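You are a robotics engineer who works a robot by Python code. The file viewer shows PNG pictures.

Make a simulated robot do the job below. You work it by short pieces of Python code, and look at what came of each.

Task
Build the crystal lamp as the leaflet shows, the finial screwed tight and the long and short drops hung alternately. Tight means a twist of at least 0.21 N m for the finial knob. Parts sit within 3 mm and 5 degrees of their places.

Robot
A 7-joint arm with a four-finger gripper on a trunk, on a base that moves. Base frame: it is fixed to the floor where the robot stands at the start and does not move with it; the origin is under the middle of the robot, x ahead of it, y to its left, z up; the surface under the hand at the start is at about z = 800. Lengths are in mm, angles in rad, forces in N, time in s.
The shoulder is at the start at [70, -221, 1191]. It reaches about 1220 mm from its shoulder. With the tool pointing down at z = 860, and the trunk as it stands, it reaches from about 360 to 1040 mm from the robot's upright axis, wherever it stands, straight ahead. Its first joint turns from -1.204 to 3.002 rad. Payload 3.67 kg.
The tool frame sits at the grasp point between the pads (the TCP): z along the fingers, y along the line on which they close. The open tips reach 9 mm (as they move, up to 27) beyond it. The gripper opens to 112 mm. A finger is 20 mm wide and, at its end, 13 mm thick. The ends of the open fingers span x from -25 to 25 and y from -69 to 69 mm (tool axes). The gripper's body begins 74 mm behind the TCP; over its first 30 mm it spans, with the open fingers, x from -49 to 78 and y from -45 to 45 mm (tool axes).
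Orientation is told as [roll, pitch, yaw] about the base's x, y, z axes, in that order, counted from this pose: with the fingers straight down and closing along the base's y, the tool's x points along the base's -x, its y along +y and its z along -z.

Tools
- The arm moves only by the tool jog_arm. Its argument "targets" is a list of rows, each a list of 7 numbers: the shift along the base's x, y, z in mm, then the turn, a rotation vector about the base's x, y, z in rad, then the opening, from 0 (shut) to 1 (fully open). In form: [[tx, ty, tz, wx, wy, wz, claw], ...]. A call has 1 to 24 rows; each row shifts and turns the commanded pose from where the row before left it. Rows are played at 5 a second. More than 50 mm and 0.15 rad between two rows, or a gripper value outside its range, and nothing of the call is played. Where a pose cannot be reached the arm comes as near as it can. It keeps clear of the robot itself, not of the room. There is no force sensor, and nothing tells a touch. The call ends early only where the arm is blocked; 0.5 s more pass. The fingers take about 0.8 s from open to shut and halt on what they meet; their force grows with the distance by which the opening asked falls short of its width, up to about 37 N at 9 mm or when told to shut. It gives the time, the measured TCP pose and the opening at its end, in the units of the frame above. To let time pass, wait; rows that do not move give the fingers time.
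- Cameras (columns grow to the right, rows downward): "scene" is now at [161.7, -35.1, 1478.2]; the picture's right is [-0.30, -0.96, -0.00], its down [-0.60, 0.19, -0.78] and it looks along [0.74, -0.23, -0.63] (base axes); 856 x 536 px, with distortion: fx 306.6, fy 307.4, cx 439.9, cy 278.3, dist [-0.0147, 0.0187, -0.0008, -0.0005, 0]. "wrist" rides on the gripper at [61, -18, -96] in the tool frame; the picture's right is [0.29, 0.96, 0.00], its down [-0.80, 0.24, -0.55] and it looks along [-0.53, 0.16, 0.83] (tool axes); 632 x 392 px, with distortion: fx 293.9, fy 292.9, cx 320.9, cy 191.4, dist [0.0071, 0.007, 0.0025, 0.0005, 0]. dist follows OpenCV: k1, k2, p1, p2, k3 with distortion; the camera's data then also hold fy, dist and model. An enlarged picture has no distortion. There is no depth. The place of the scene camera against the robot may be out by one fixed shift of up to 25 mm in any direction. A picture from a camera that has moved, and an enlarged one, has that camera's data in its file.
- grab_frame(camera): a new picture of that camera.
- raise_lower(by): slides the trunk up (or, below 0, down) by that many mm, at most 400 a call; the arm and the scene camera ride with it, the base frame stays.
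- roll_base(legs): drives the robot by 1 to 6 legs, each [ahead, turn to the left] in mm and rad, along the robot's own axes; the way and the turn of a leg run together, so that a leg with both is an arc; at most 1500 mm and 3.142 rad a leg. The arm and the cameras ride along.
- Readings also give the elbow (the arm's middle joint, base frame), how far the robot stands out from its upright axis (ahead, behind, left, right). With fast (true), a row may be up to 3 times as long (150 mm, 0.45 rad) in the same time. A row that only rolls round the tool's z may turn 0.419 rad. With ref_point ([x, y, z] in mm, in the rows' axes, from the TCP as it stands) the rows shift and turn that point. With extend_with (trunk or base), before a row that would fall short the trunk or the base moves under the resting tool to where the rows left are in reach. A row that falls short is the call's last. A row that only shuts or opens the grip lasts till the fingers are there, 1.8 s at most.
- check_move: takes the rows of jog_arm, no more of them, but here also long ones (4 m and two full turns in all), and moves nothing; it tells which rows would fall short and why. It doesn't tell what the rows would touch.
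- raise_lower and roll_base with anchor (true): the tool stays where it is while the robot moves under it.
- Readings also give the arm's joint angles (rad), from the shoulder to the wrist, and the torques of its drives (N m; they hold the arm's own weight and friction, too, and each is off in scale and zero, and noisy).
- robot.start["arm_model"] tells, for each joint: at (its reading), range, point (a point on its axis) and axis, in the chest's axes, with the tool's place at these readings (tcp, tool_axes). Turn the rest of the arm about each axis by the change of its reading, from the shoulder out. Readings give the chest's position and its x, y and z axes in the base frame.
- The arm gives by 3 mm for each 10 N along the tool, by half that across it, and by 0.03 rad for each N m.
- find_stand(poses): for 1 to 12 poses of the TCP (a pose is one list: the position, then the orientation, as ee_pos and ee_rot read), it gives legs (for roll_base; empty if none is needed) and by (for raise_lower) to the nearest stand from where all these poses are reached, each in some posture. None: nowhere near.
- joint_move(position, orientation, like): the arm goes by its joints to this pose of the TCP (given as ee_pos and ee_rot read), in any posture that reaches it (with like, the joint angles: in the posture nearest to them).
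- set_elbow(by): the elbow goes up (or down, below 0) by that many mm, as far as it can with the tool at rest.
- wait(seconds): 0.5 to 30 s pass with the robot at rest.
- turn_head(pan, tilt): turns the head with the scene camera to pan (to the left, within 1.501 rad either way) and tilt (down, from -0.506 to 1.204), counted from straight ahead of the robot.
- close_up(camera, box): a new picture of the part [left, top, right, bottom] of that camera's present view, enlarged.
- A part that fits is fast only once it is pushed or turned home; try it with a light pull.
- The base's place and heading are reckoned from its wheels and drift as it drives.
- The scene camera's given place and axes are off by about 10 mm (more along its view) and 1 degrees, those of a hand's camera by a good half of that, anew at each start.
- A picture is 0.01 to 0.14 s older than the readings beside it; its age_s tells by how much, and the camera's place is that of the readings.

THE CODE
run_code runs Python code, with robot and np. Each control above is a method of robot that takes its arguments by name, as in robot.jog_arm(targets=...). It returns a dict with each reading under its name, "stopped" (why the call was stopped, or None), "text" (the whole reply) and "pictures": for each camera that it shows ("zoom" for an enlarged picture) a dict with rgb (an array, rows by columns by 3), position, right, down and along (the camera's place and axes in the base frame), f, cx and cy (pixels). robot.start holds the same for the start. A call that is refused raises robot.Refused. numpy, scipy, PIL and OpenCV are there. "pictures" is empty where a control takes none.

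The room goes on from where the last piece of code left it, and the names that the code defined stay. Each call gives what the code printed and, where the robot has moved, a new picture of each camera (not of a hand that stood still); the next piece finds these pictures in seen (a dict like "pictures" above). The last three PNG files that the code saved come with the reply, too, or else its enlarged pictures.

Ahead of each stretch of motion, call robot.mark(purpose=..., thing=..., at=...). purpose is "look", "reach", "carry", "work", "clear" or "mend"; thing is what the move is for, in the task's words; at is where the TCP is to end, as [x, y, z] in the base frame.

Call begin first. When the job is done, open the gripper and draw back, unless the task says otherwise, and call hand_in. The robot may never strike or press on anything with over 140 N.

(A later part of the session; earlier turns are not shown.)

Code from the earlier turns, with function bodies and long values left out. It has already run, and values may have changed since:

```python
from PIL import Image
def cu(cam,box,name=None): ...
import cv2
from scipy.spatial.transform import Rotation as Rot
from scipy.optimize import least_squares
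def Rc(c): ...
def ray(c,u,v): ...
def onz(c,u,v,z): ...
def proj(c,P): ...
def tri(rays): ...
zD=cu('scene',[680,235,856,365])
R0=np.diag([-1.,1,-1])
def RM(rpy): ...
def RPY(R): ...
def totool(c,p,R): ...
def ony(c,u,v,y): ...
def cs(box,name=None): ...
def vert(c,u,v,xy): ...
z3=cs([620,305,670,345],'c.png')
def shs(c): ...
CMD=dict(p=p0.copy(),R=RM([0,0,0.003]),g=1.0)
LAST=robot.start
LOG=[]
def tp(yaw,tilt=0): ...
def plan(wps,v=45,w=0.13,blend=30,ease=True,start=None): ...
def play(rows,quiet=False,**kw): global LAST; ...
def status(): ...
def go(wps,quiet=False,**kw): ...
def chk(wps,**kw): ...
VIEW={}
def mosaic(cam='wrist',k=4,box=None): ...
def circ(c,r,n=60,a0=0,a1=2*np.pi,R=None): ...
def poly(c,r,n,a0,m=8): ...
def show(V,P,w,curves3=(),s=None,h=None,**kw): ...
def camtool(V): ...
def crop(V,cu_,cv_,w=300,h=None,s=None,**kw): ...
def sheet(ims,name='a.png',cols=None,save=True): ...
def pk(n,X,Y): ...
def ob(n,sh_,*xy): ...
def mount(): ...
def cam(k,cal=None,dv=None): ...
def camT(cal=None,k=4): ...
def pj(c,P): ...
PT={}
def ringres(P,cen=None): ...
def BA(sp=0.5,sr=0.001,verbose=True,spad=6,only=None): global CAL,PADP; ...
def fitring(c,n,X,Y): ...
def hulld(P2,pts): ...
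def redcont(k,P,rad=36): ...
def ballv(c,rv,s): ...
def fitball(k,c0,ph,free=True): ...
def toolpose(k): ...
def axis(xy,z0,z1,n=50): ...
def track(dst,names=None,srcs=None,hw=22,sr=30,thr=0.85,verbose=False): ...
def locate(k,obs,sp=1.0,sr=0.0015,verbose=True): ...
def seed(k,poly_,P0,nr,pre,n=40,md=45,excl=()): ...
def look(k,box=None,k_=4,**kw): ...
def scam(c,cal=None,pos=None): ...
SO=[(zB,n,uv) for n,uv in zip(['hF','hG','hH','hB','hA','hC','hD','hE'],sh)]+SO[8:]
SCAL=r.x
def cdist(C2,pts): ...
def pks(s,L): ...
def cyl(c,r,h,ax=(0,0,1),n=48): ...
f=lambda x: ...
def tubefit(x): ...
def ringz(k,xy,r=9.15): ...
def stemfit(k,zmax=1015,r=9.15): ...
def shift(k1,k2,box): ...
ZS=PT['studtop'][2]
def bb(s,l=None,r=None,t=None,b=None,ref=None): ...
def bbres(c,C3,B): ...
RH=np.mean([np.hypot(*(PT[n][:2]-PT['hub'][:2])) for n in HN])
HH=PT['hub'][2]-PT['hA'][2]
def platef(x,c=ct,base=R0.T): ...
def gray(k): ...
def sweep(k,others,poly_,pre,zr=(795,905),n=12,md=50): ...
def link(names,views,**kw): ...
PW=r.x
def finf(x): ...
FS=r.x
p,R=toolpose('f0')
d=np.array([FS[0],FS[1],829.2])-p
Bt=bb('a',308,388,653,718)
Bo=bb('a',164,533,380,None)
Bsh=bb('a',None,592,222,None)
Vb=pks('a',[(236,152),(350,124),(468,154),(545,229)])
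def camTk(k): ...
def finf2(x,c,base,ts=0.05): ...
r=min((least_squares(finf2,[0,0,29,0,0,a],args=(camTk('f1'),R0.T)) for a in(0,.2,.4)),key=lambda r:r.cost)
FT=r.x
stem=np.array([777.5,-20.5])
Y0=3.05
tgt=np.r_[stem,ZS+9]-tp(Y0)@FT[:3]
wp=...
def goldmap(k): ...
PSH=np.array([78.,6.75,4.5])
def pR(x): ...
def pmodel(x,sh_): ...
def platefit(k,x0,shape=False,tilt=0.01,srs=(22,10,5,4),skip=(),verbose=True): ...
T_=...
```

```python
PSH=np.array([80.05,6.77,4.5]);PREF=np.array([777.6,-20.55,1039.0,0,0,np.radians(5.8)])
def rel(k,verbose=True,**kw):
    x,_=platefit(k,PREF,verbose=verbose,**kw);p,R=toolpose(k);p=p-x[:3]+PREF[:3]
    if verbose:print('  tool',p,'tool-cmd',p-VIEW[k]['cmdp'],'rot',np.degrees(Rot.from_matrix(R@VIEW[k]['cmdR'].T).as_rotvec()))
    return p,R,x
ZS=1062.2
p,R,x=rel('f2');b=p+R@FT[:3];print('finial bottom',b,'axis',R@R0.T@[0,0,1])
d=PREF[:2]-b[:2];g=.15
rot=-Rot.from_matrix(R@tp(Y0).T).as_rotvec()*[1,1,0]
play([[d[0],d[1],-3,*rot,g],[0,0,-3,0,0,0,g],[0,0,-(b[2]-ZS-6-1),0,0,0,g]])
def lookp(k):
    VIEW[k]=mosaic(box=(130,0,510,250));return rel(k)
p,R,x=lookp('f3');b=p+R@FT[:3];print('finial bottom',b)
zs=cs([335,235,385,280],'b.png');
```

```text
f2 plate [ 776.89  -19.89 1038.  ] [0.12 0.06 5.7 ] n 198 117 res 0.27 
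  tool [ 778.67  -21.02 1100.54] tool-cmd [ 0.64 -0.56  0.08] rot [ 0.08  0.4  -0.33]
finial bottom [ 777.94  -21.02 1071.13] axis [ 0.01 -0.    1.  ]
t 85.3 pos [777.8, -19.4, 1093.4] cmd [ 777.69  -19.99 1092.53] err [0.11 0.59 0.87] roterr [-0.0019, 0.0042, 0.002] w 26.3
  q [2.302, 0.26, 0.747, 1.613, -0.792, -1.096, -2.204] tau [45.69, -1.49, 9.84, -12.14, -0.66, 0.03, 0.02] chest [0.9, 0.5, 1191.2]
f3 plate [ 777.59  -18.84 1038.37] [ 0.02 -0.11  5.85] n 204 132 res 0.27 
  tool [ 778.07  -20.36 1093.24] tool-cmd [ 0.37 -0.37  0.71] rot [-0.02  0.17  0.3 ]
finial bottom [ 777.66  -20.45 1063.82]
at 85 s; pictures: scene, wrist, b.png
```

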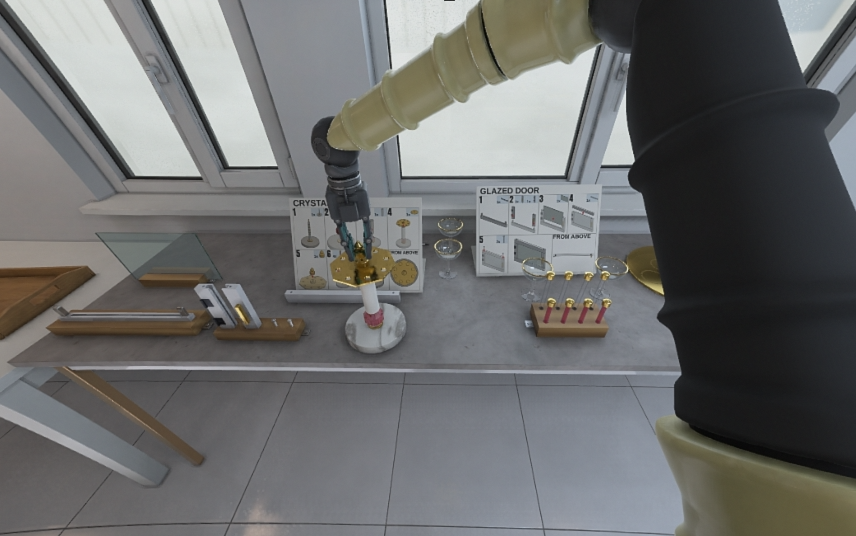

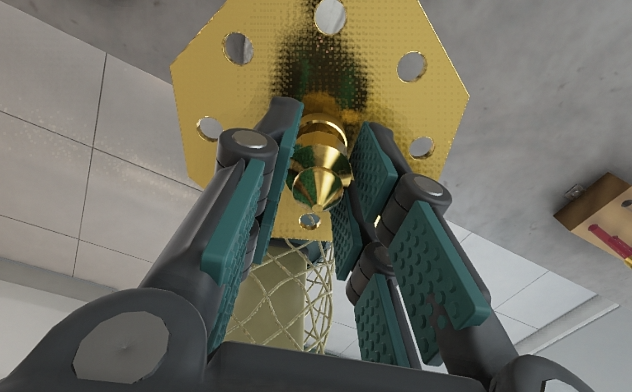

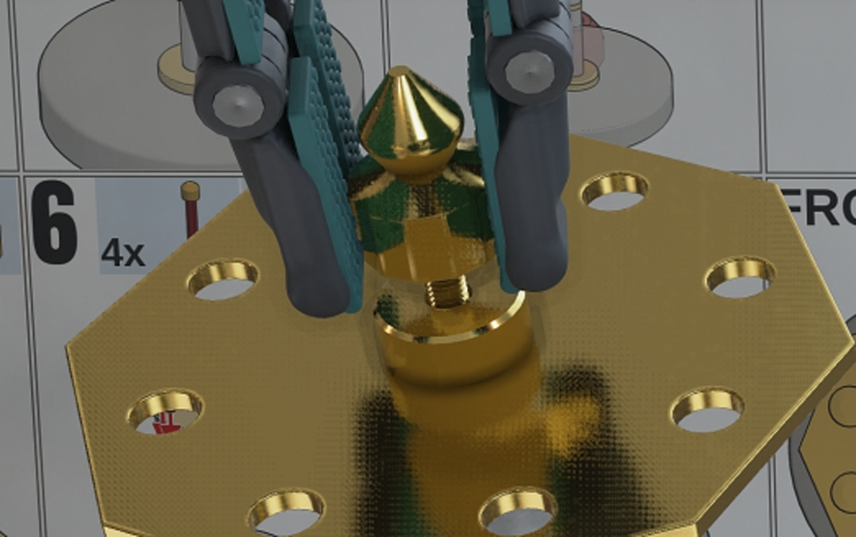

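```python
play([[0,0,-2,0,0,0,g],[0,0,-2,0,0,0,g],[0,0,-2,0,0,0,g]])
p,R,x=lookp('f4');b=p+R@FT[:3];print('finial bottom',b,'gap to hub',b[2]-PREF[2]-HH,shift('f3','f4',(1230,800,1310,865)))
print([l for l in LAST['text'].split('\n') if 'allow' in l])
zs=cs([335,235,385,280],'b.png');
```

```text
t 86.2 pos [778.4, -19.3, 1085.7] cmd [ 777.69  -19.99 1086.53] err [ 0.71  0.69 -0.83] roterr [-0.0017, 0.0062, 0.002] w 26.3
  q [2.297, 0.258, 0.744, 1.616, -0.796, -1.087, -2.201] tau [45.88, -1.19, 10.38, -12.61, -0.53, -0.12, -0.05] chest [1.1, 0.5, 1191.2]
f4 plate [ 777.57  -19.68 1037.92] [ 0.   -0.02  5.74] n 215 136 res 0.31 
  tool [ 777.87  -20.71 1086.94] tool-cmd [ 0.18 -0.72  0.41] rot [-0.04  0.22  0.17]
finial bottom [ 777.44  -20.82 1057.53] gap to hub 6.198006725757864 (np.int64(0), np.int64(0), 0.9695648550987244)
["joints allow a turn about the tool's z of: [3.142, -1.047]"]
at 86 s; pictures: scene, wrist, b.png
```

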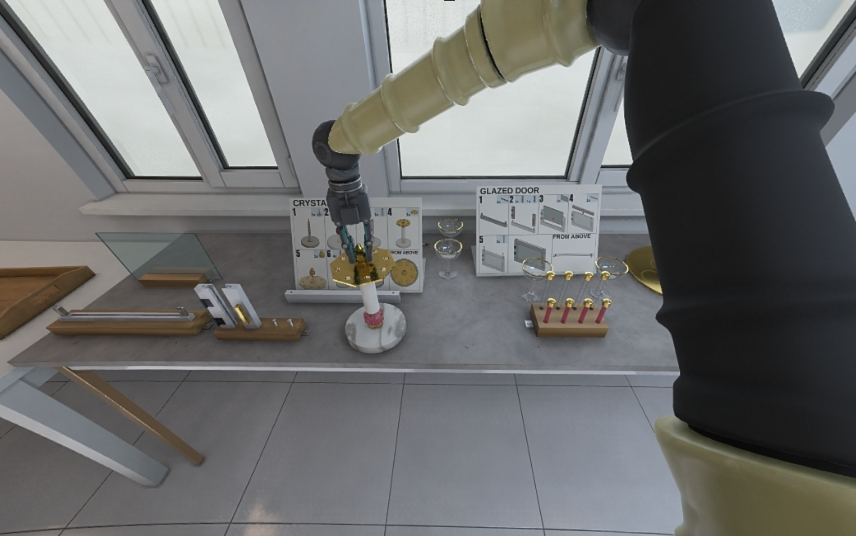

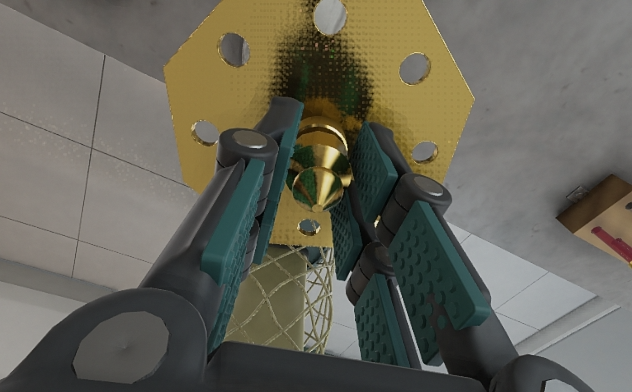

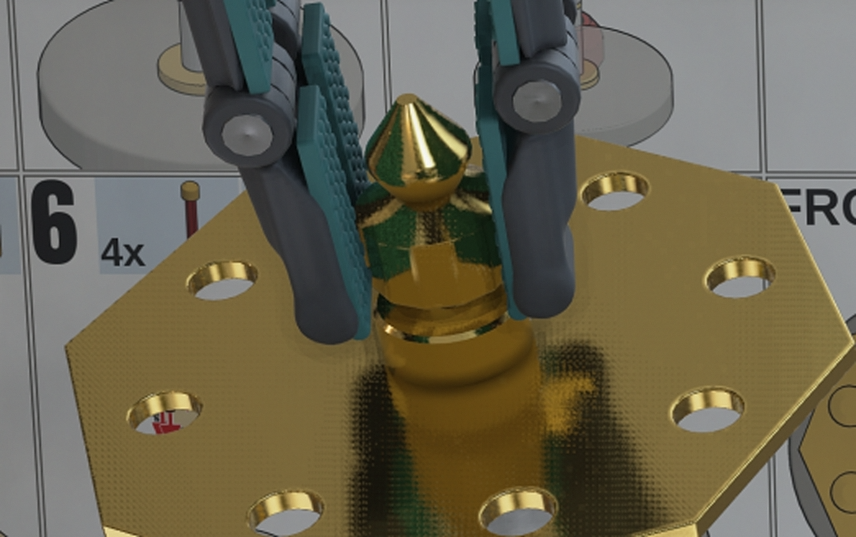

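```python
play([[0,0.15,-2,0,0,0,g],[0,0,-2,0,0,0,g]])
p,R,x=lookp('f5');b=p+R@FT[:3];print('finial bottom',b,'gap to hub',b[2]-PREF[2]-HH,shift('f3','f5',(1230,800,1310,865)))
print(robot.check_move(targets=[[0,0,0,0,0,-0.4,g]]*15)['text'])
zs=cs([335,235,385,280],'b.png');
```

```text
t 86.8 pos [778.1, -20.1, 1086.4] cmd [ 777.69  -19.84 1082.53] err [ 0.41 -0.26  3.87] roterr [0.0001, 0.004, 0.002] w 26.3
  q [2.295, 0.258, 0.742, 1.616, -0.798, -1.084, -2.201] tau [40.52, -2.79, 8.17, -9.28, -0.18, -0.32, -0.1] chest [0.7, 0.5, 1191.3]
f5 plate [ 778.38  -19.29 1038.97] [-0.02  0.05  5.74] n 210 136 res 0.34 
  tool [ 778.03  -20.47 1085.91] tool-cmd [ 0.34 -0.63  3.38] rot [-0.01  0.24  0.17]
finial bottom [ 777.58  -20.56 1056.49] gap to hub 5.166265326267762 (np.int64(1), np.int64(-1), 0.9560006260871887)
would fall short: row 15 (row 15: the arm would meet the robot's body; short by 0.0 mm and 0.105 rad; another posture of the arm reaches the last pose; with extend_with the robot looks for a place from which the rows are in reach)
at 87 s; pictures: scene, wrist, b.png
```

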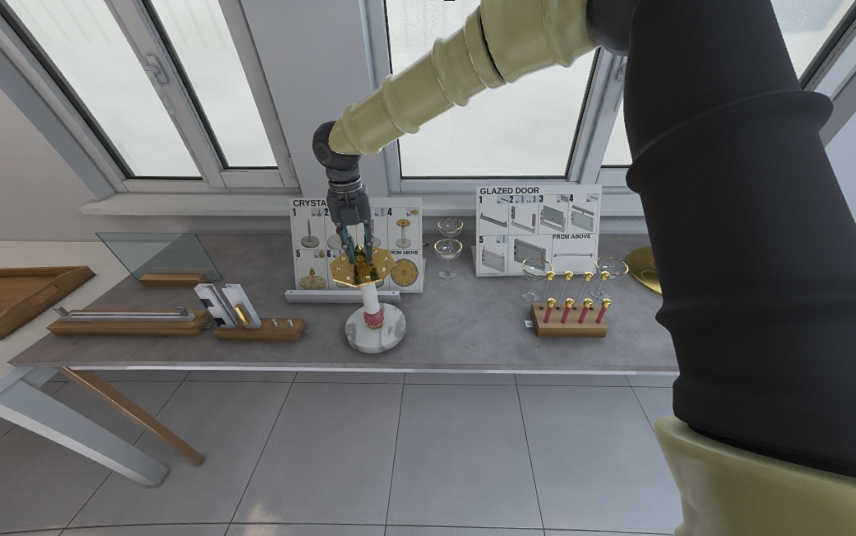

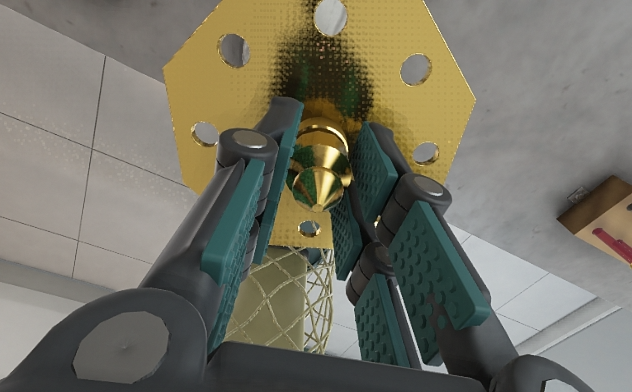

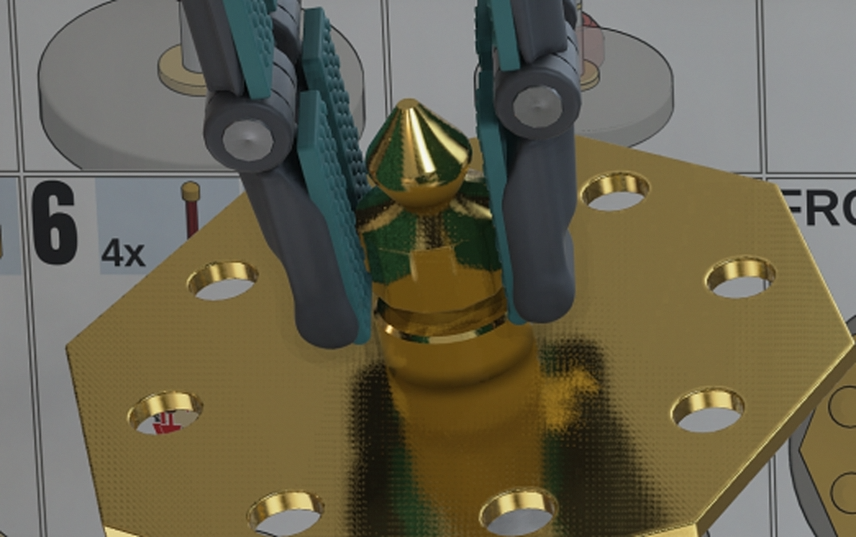

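```python
robot.mark(purpose='work',thing='finial knob, screwing it down',at=[777.7,-19.9,1081])
YAW=Y0
def spin(a,g,step=0.38):
    global YAW
    n=int(np.ceil(abs(a)/step))+(1 if abs(a)>step else 0);w=np.ones(n)
    if n>2:w[0]=w[-1]=0.5
    w=w/w.sum();z=CMD['R'][:,2];YAW-=a
    return [[0,0,0,*[float(q) for q in z*a*k],g] for k in w]
play(spin(2.7,g))
p,R,x=lookp('f6');b=p+R@FT[:3];print('finial bottom',b,'gap to hub',b[2]-PREF[2]-HH,shift('f3','f6',(1230,800,1310,865)))
sheet([crop(VIEW['f5'],1275,680,400,s=1),crop(VIEW['f6'],1275,680,400,s=1)])
```

```text
t 89.0 pos [778.1, -20.2, 1085.9] cmd [ 777.69  -19.84 1082.53] err [ 0.41 -0.36  3.37] roterr [0.0031, 0.0022, -0.001] w 26.3
  q [2.515, -0.159, 0.23, 1.618, -0.01, -0.874, -0.065] tau [39.02, 8.1, -3.39, -12.22, -0.64, -0.72, -0.09] chest [0.9, 1.1, 1190.8]
f6 plate [ 777.34  -20.35 1039.24] [0.1  0.01 5.65] n 164 97 res 0.39 
  tool [ 777.4   -20.46 1085.41] tool-cmd [-0.3  -0.62  2.87] rot [ 0.09  0.04 -0.  ]
finial bottom [ 778.04  -20.19 1056.  ] gap to hub 4.668648520625652 (np.int64(3), np.int64(25), 0.268982857465744)
at 89 s; pictures: scene, wrist, a.png
```

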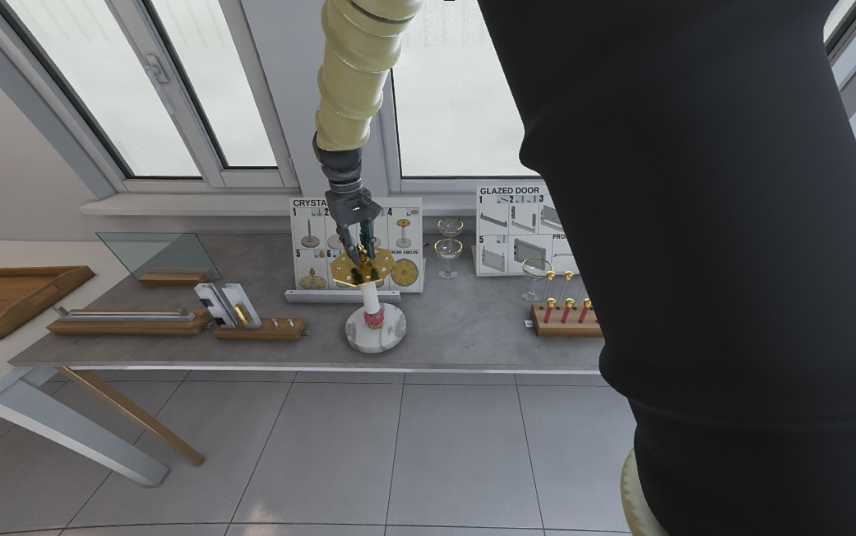

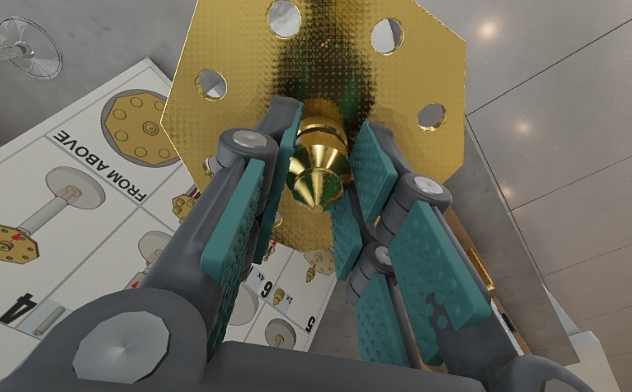

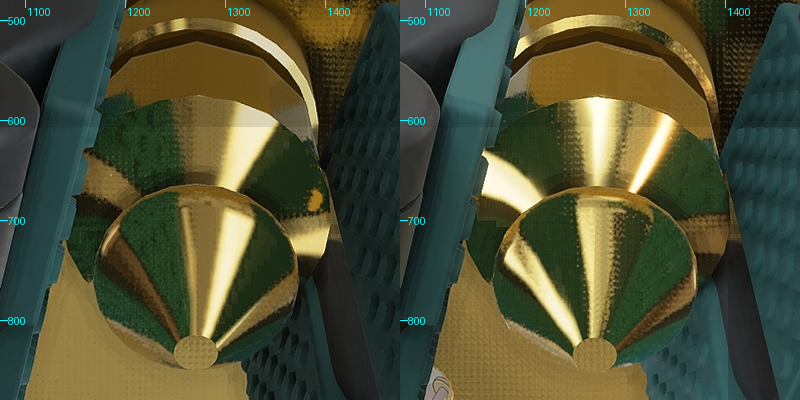

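```python
play(spin(2.6,g))
p,R,x=lookp('f7');b=p+R@FT[:3];print('finial bottom',b,'gap to hub',b[2]-PREF[2]-HH,'yaw',YAW)
sheet([crop(VIEW['f7'],1275,680,400,s=1)])
```

```text
t 91.0 pos [777.5, -19.3, 1084.6] cmd [ 777.69  -19.84 1082.53] err [-0.19  0.54  2.07] roterr [-0.0011, 0.0038, -0.002] w 26.3
  q [2.531, -0.253, 0.136, 1.616, 0.159, -0.885, 2.407] tau [38.07, 10.1, -3.81, -12.35, -0.1, -0.67, -0.05] chest [-0.3, 0.8, 1190.7]
f7 plate [ 776.94  -18.76 1038.91] [0.07 0.04 5.68] n 174 114 res 0.5 
  tool [ 777.94  -20.28 1084.94] tool-cmd [ 0.24 -0.44  2.4 ] rot [-0.01  0.2  -0.05]
finial bottom [ 777.78  -20.79 1055.52] gap to hub 4.194676273293567 yaw -2.2500000000000004
at 91 s; pictures: scene, wrist, a.png
```

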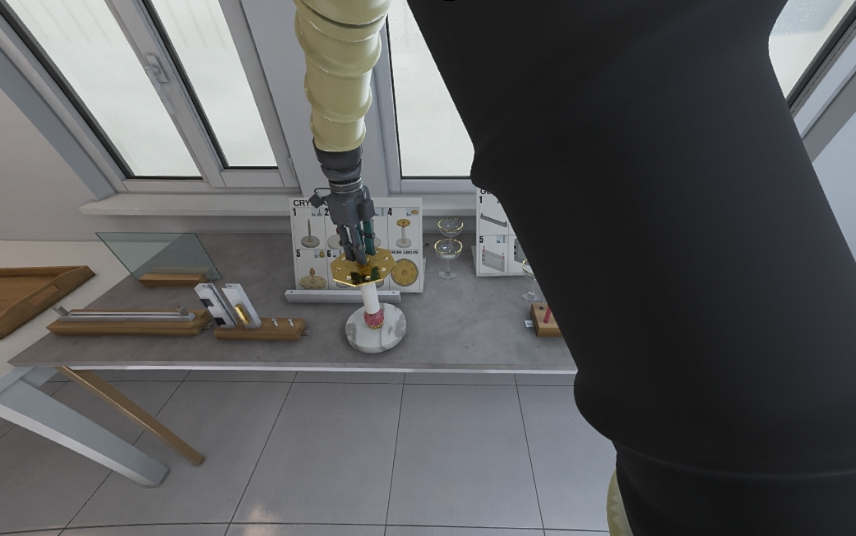

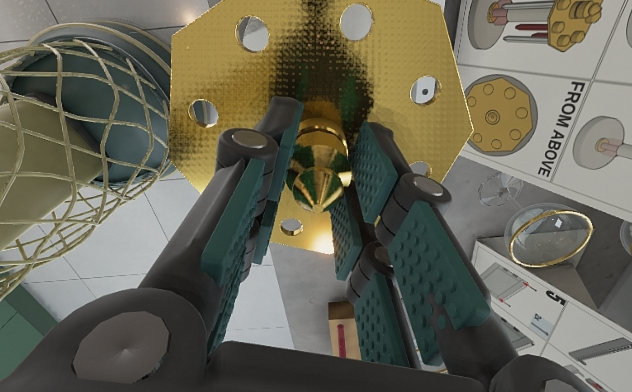

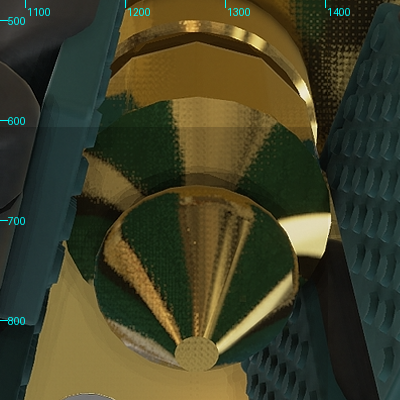

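```python
GO,GL=0.37,0.205
def stroke(a,back=5.236,dz=0,gl=GL):
    rows=[[0,0,0,0,0,0,GO]]+([[0,0,dz,0,0,0,GO]] if dz else [])+spin(-back,GO,0.41)+[[0,0,0,0,0,0,gl]]
    play(rows,quiet=True);print('gripped',LAST['width'],LAST['joint torques'][6],LAST['joint angles'])
    if a:play(spin(a,gl,0.40))
def finz(k):
    """height of the finial's tip over the plate, from the tip's disc in the hand view"""
    return None
stroke(5.236)
p,R,x=lookp('f8')
stroke(5.236)
p,R,x=lookp('f9')
sheet([crop(VIEW[k],1275,680,400,s=1.2) for k in('f8','f9')])
zs=cs([335,235,385,280],'b.png');
```

```text
gripped 26.8 -0.02 [2.089, 0.414, 1.065, 1.623, -1.103, -1.292, -1.967]
t 98.5 pos [777.6, -20.0, 1082.1] cmd [ 777.69  -19.84 1082.53] err [-0.09 -0.16 -0.43] roterr [0.0043, -0.0006, -0.005] w 26.5
  q [2.529, -0.234, 0.155, 1.621, 0.129, -0.873, 2.435] tau [42.64, 9.66, -4.26, -14.7, -0.51, -1.05, -0.03] chest [0.9, 0.2, 1190.3]
f8 plate [ 777.82  -17.39 1037.38] [0.14 0.05 5.64] n 170 112 res 0.48 
  tool [ 777.86  -20.37 1082.39] tool-cmd [ 0.17 -0.53 -0.14] rot [ 0.18 -0.01 -0.19]
gripped 26.8 -0.12 [2.084, 0.417, 1.075, 1.621, -1.105, -1.3, -1.962]
t 106.2 pos [778.6, -19.8, 1081.6] cmd [ 777.69  -19.84 1082.53] err [ 0.91  0.04 -0.93] roterr [0.0034, 0.0015, 0.0] w 26.8
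  q [2.527, -0.225, 0.162, 1.621, 0.115, -0.871, 2.44] tau [41.76, 10.06, -5.19, -13.91, -0.67, -0.88, -0.02] chest [0.4, 0.9, 1191.9]
f9 plate [ 777.93  -17.53 1037.37] [0.1  0.07 5.67] n 167 113 res 0.5 
  tool [ 777.7   -20.23 1082.67] tool-cmd [ 0.01 -0.39  0.13] rot [0.23 0.04 0.03]
at 106 s; pictures: scene, wrist, a.png, b.png
```

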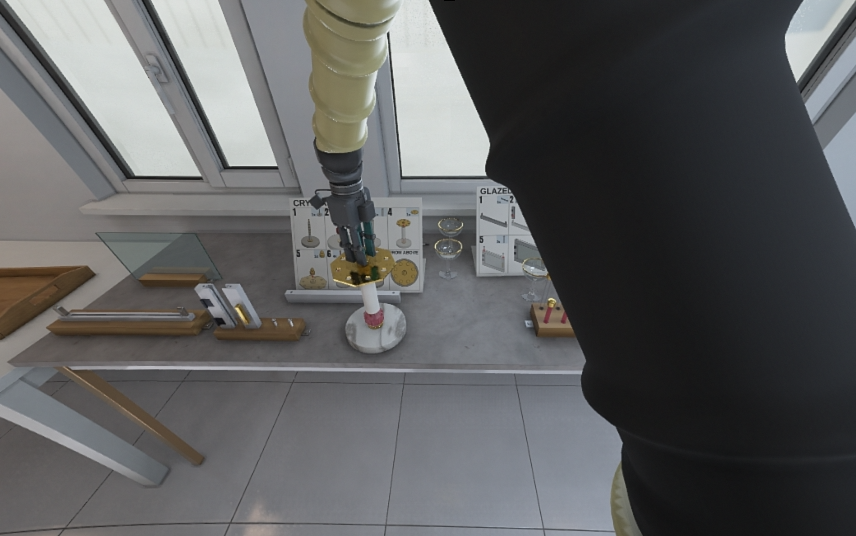

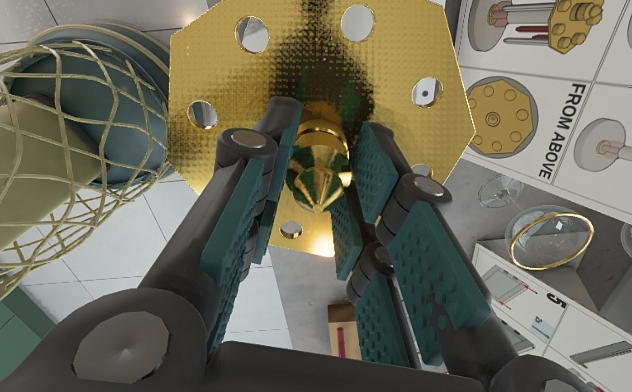

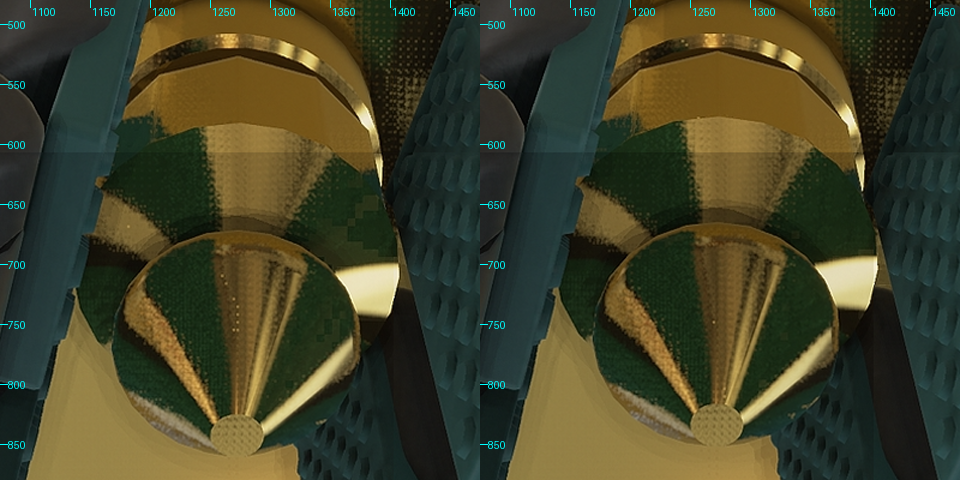

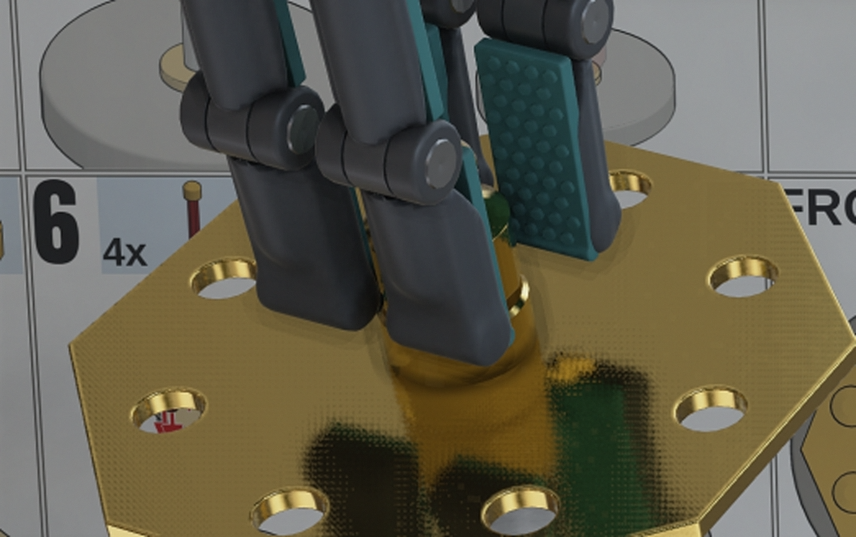

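```python
stroke(5.236,dz=-0.8)
p,R,x=lookp('f10')
sheet([crop(VIEW[k],1275,680,400,s=1.5) for k in('f10',)])
```

```text
gripped 28.0 -0.11 [2.073, 0.422, 1.087, 1.623, -1.117, -1.307, -1.951]
t 114.1 pos [777.8, -21.5, 1082.3] cmd [ 777.69  -19.84 1081.73] err [ 0.11 -1.66  0.57] roterr [0.002, 0.0013, -0.0] w 26.7
  q [2.524, -0.215, 0.175, 1.621, 0.089, -0.869, 2.459] tau [42.27, 9.26, -3.78, -15.19, -0.53, -0.64, -0.11] chest [-0.8, 0.0, 1193.0]
f10 plate [ 777.47  -17.98 1039.09] [ 0.13 -0.01  5.71] n 164 112 res 0.46 
  tool [ 777.47  -20.55 1081.48] tool-cmd [-0.22 -0.71 -0.26] rot [ 0.07 -0.03  0.03]
at 114 s; pictures: scene, wrist, a.png
```

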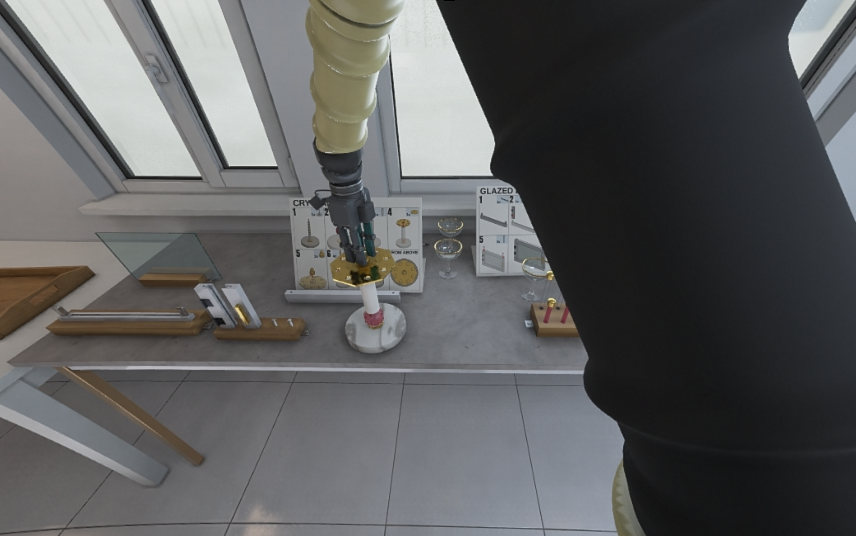

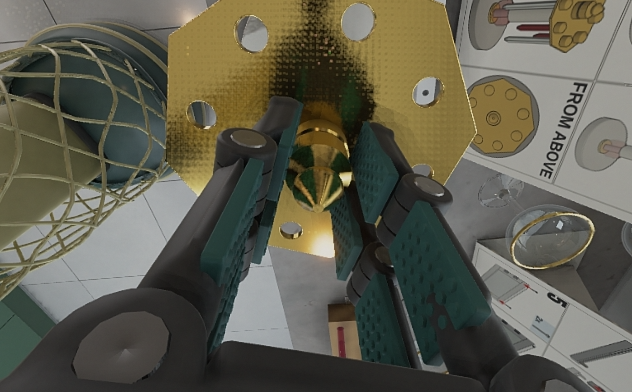

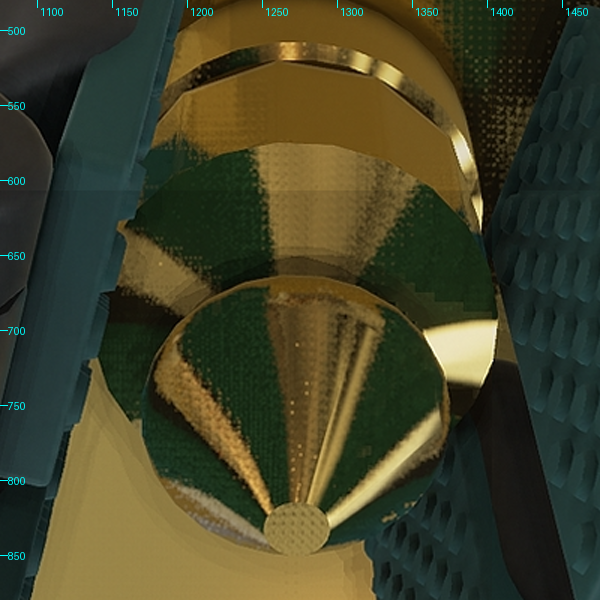

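```python
print([robot.grab_frame(camera='wrist').get('joint torques') for i in range(2)])
print('tau7 so far',[l['joint torques'][6] for l in LOG[-24:]])
stroke(2.0,back=4.712)
for i in range(7):
    t7=LAST['joint torques'][6]
    if abs(t7+0.05)>0.13:break
    play(spin(0.3,GL),quiet=True);print(round(YAW,2),LAST['joint torques'][6],LAST['width'],LAST['joint angles'][6])
p,R,x=lookp('f11')
sheet([crop(VIEW[k],1275,680,400,s=1.5) for k in('f11',)])
```

```text
[None, None]
tau7 so far [0.0, 0.01, -0.1, -0.06, -0.07, 0.0, -0.02, -0.04, -0.06, -0.01, 0.03, -0.05, -0.05, 0.02, -0.05, -0.1, -0.09, -0.05, -0.02, -0.03, -0.12, -0.02, -0.11, -0.11]
gripped 27.0 -0.03 [2.117, 0.398, 1.023, 1.621, -1.066, -1.265, -1.457]
t 119.6 pos [777.4, -20.0, 1082.7] cmd [ 777.69  -19.84 1081.73] err [-0.29 -0.16  0.97] roterr [0.0054, -0.0011, 0.002] w 27.0
  q [2.316, 0.236, 0.702, 1.621, -0.756, -1.047, 0.361] tau [45.11, -1.18, 9.61, -11.2, -0.09, -0.7, -0.05] chest [1.3, 0.2, 1192.5]
0.16 -0.13 27.0 0.621
-0.14 0.01 26.8 0.874
-0.44 -0.01 26.8 1.11
-0.74 -0.13 26.8 1.344
-1.04 0.01 26.8 1.581
-1.34 -0.07 26.8 1.808
-1.64 0.01 26.8 2.018
f11 plate [ 776.73  -18.68 1038.85] [ 0.02 -0.07  5.74] n 203 125 res 0.41 
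  tool [ 777.46  -20.47 1082.28] tool-cmd [-0.23 -0.63  0.55] rot [-0.08 -0.11  0.26]
at 124 s; pictures: scene, wrist, a.png
```

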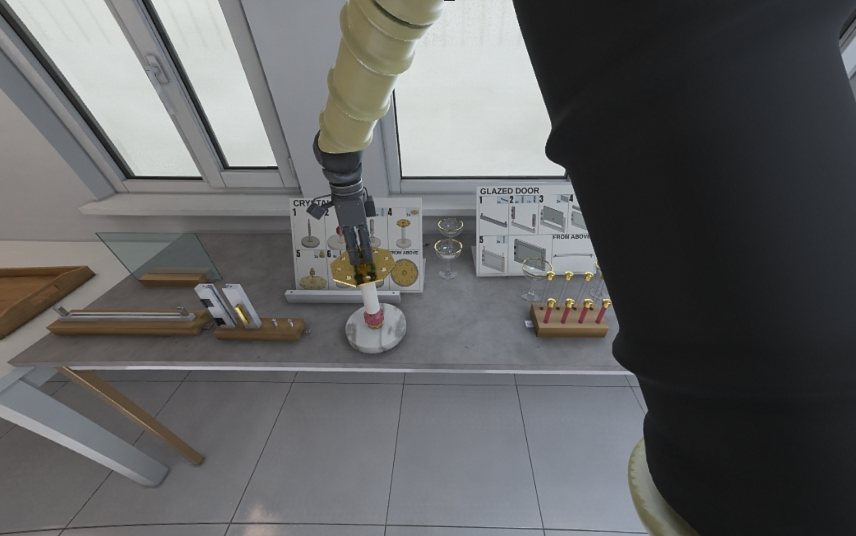

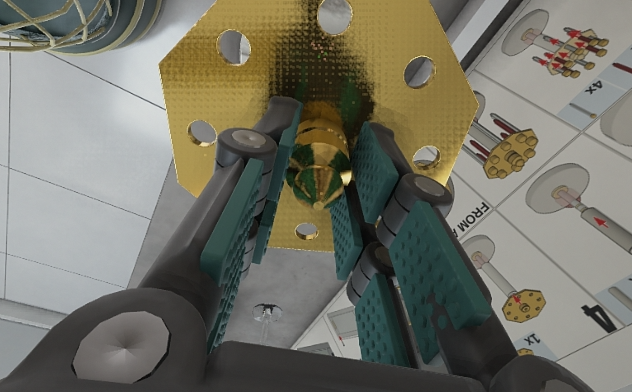

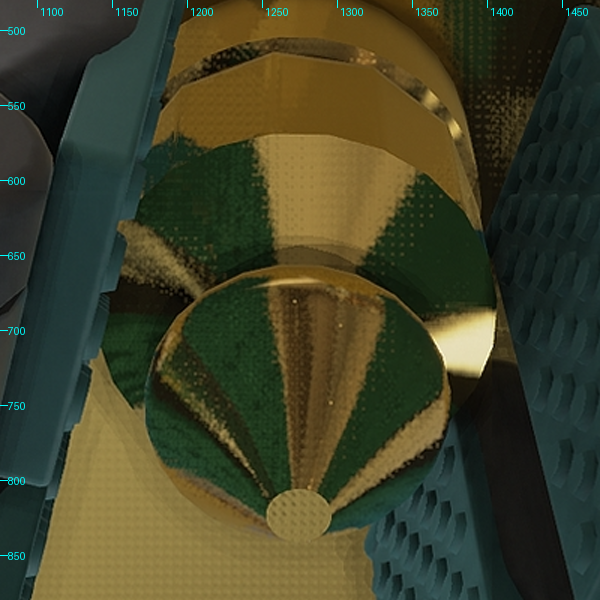

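```python
for i in range(4):
    play(spin(0.22,GL),quiet=True);t7=LAST['joint torques'][6];print(round(YAW,2),t7,LAST['width'],LAST['joint angles'][6])
    if abs(t7+0.05)>0.14:break
p,R,x=lookp('f12')
sheet([crop(VIEW[k],1275,680,400,s=1.5) for k in('f11','f12',)])
```

```text
-1.86 0.11 26.8 2.187
f12 plate [ 777.02  -18.71 1038.74] [ 0.12 -0.07  5.61] n 188 122 res 0.49 
  tool [ 777.5   -20.6  1082.26] tool-cmd [-0.19 -0.76  0.53] rot [ 0.02 -0.04  0.3 ]
at 124 s; pictures: scene, wrist, a.png
```

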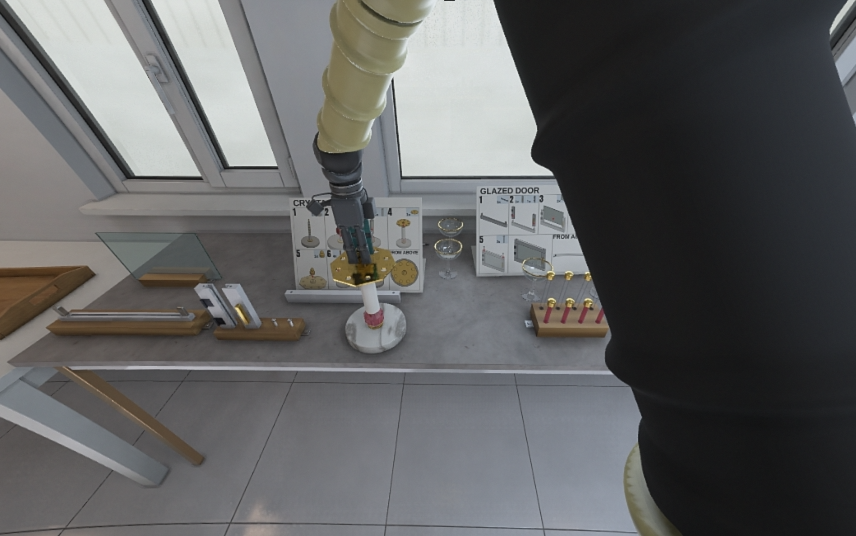

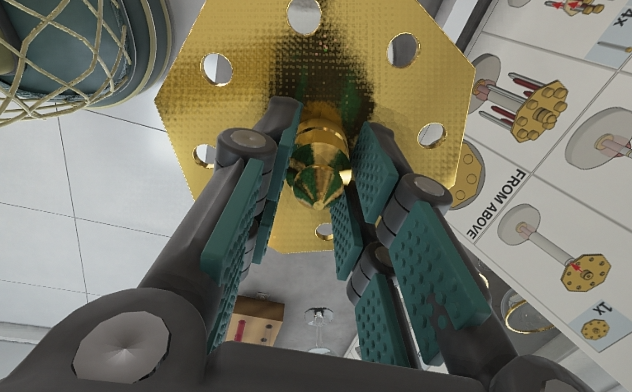

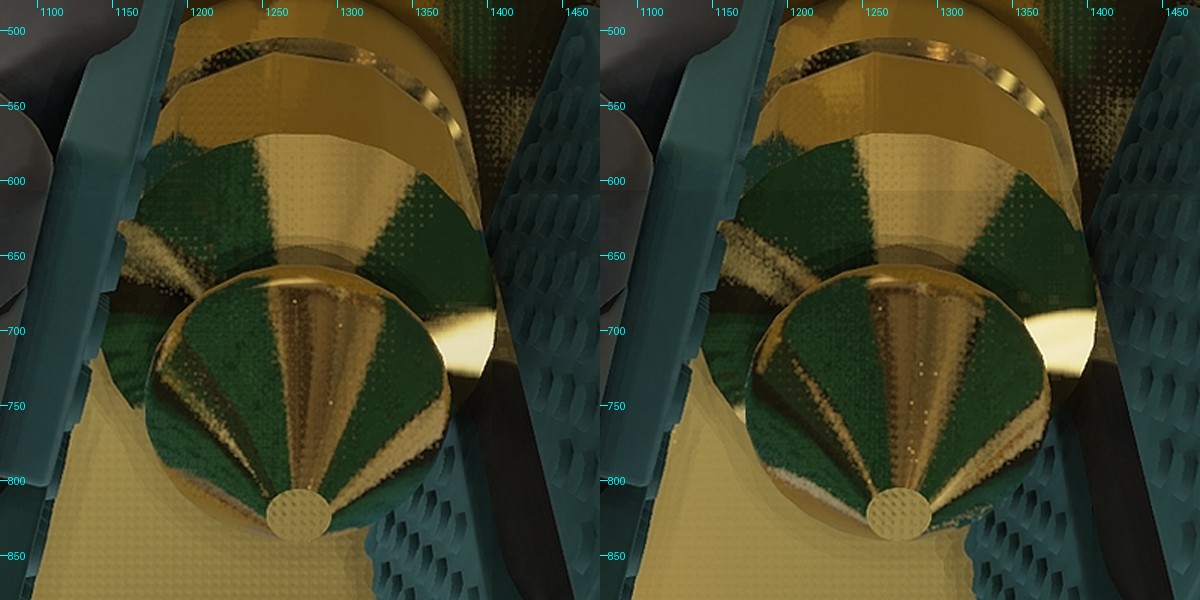

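```python
def tq(n=3):
    v=[LAST['joint torques'][6]]+[robot.wait(seconds=0.5)['joint torques'][6] for i in range(n-1)];return np.mean(v),v
for i in range(5):
    play(spin(0.12,GL),quiet=True);t7,v=tq(2);print(round(YAW,2),v,LAST['width'],LAST['joint angles'][6],Rot.from_matrix(RM(LAST['ee_rot'])@CMD['R'].T).as_rotvec()[2].round(4))
    if t7+0.05>0.33 or LAST['joint angles'][6]>2.75:break
p,R,x=lookp('f13')
sheet([crop(VIEW[k],1275,680,400,s=1.5) for k in('f12','f13',)])
```

```text
-1.98 [0.09, 0.22] 26.8 2.267 0.012
-2.1 [-0.1, 0.1] 27.2 2.356 0.002
-2.22 [0.12, 0.12] 26.3 2.44 0.008
-2.34 [0.2, 0.13] 26.8 2.541 0.003
-2.46 [0.06, 0.06] 26.8 2.627 0.001
f13 plate [ 777.97  -18.41 1038.12] [0.18 0.01 5.38] n 200 132 res 0.46 
  tool [ 777.65  -20.13 1082.38] tool-cmd [-0.04 -0.29  0.65] rot [ 0.08 -0.3   0.11]
at 129 s; pictures: scene, wrist, a.png
```

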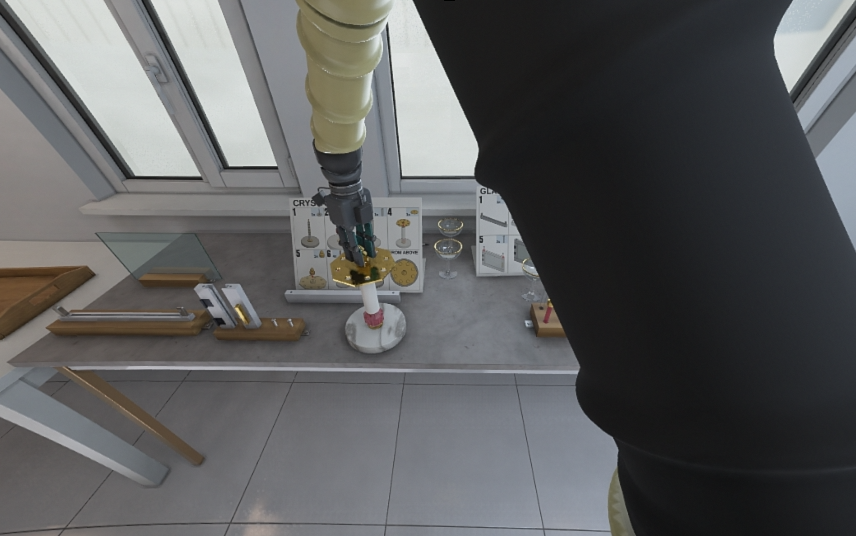

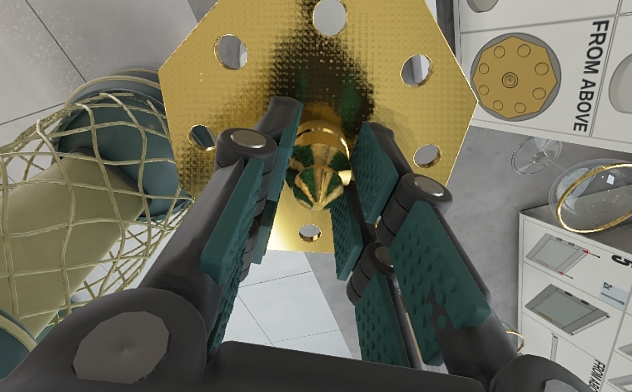

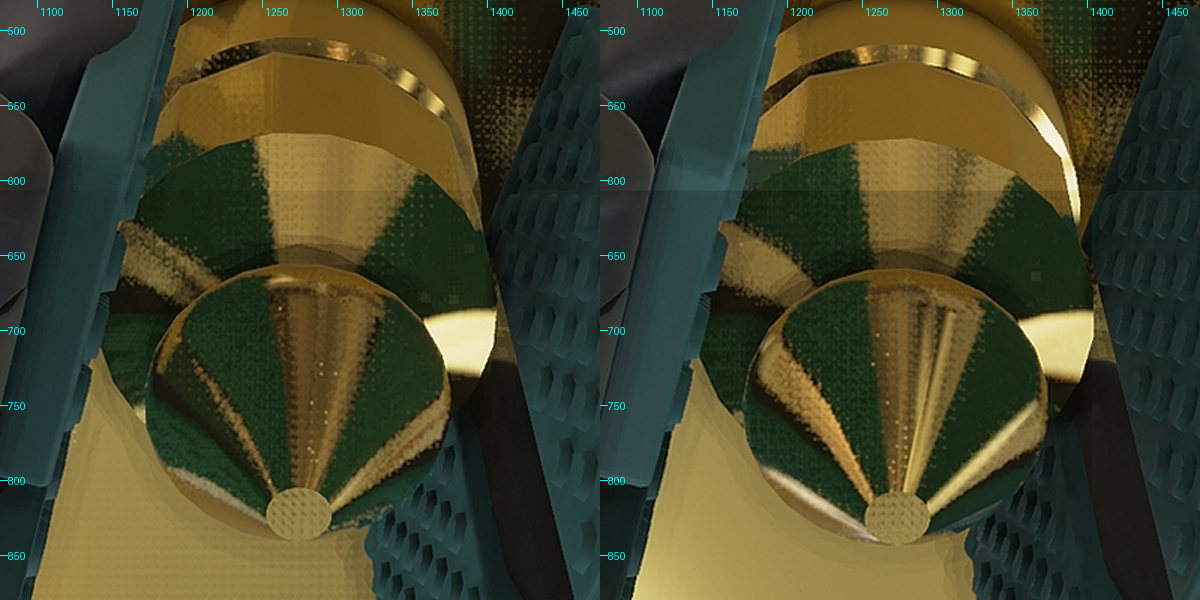

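```python
stroke(0,back=2.025,gl=0.14)
for i in range(6):
    play(spin(0.08,0.14),quiet=True);t7,v=tq(3);print(round(YAW,2),v,LAST['width'],LAST['joint angles'][6],Rot.from_matrix(RM(LAST['ee_rot'])@CMD['R'].T).as_rotvec()[2].round(4))
    if t7+0.05>0.34:break
p,R,x=lookp('f14')
sheet([crop(VIEW[k],1275,680,400,s=1.5) for k in('f14',)])
```

```text
gripped 26.3 0.01 [2.407, 0.108, 0.529, 1.623, -0.534, -0.949, 1.11]
-0.51 [0.11, 0.23, 0.2] 26.3 1.161 0.012
-0.59 [0.15, 0.26, 0.18] 26.3 1.22 0.014
-0.67 [0.25, 0.25, 0.21] 26.3 1.299 0.012
-0.75 [0.3, 0.32, 0.23] 26.3 1.354 0.015
-0.83 [0.24, 0.3, 0.23] 26.3 1.414 0.018
-0.91 [0.38, 0.3, 0.24] 26.3 1.473 0.016
f14 plate [ 777.51  -20.86 1038.97] [ 0.05 -0.08  3.83] n 161 100 res 0.34 
  tool [ 777.28  -19.98 1082.76] tool-cmd [-0.41 -0.14  1.02] rot [-0.2  -0.18  0.51]
at 141 s; pictures: scene, wrist, a.png
```

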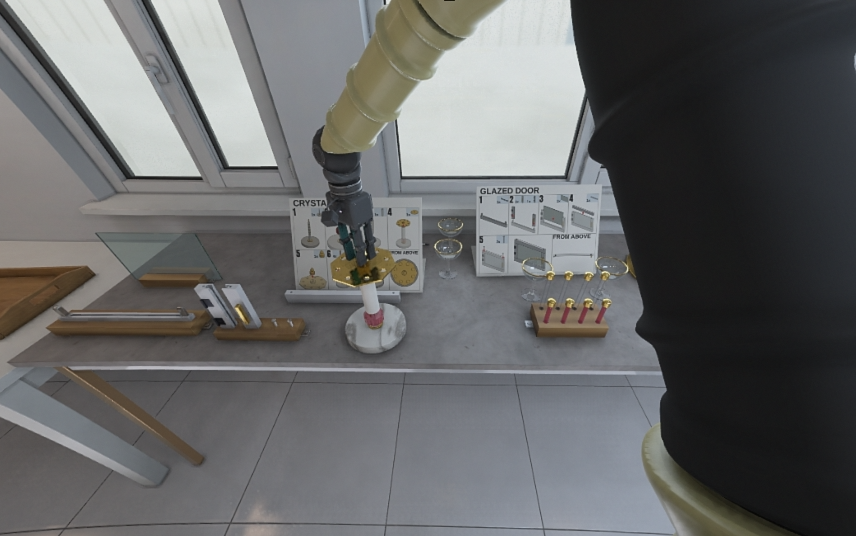

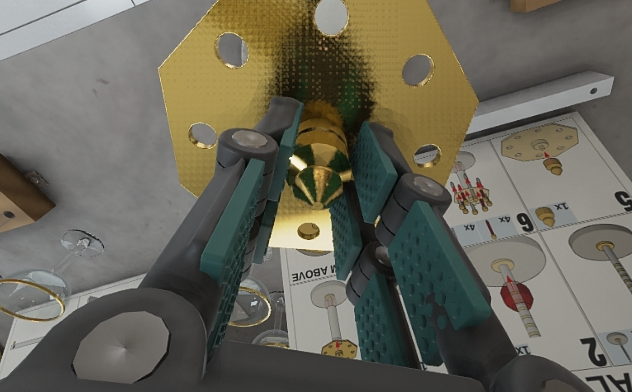

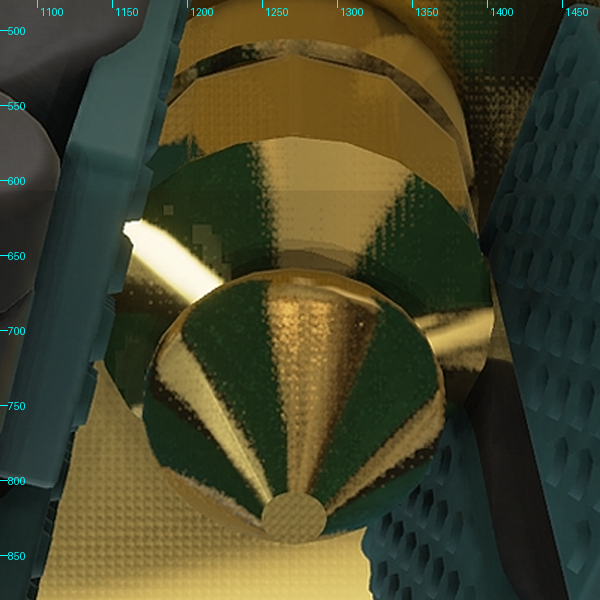

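```python
PREF[5]=np.radians(3.83)
SO2=[s for s in SO]+[(z3,None,(471,206)),(zD,None,(626,262))];PX=[PT[s[1]] for s in SO]+[np.array([555.3,-750.3,839.3]),np.array([430.3,-1060.5,949])]
f=lambda x:np.r_[np.ravel([(pj(scam(c,x),P)[0]-uv)*1400/c['f']*(0.3 if P[1]<-1000 else 1) for (c,n,uv),P in zip(SO2,PX)]),x[:3]/15,x[3:]/0.02]
r=least_squares(f,SCAL,loss='soft_l1',x_scale=[10,10,10,.01,.01,.01]);SCAL=r.x;print(SCAL[:3],np.degrees(SCAL[3:]),r.fun[:-6].round(1))
VIEW['s1']=mosaic('scene',6,(525,262,625,345))
sheet([crop(VIEW['s0'],2300,1190,330,h=270,s=3)],'a.png')
sheet([crop(VIEW['w1'],290,560,330,s=1.4,gain=1.2),crop(VIEW['w1'],245,930,330,s=1.4,gain=1.2),crop(VIEW['w5'],700,400,330,s=1.4,gain=1.2)][:2],'b.png')
```

```text
[-4.02 -3.98  1.69] [0.79 0.28 1.  ] [-0.1 -0.5 -0.1 -0.1 -0.2  0.5  0.1 -0.1  0.2  0.4 -0.3  0.1  0.   0.7  0.1  0.2  0.4 -0.1  0.1  0.3  0.3 -0.2  0.   0.4 -0.5 -0.4 -0.2 -0.7  0.8 -0.8  0.4
 -0.8 -1.6  1.   0.5  0.8]
at 141 s; pictures: a.png, b.png
```

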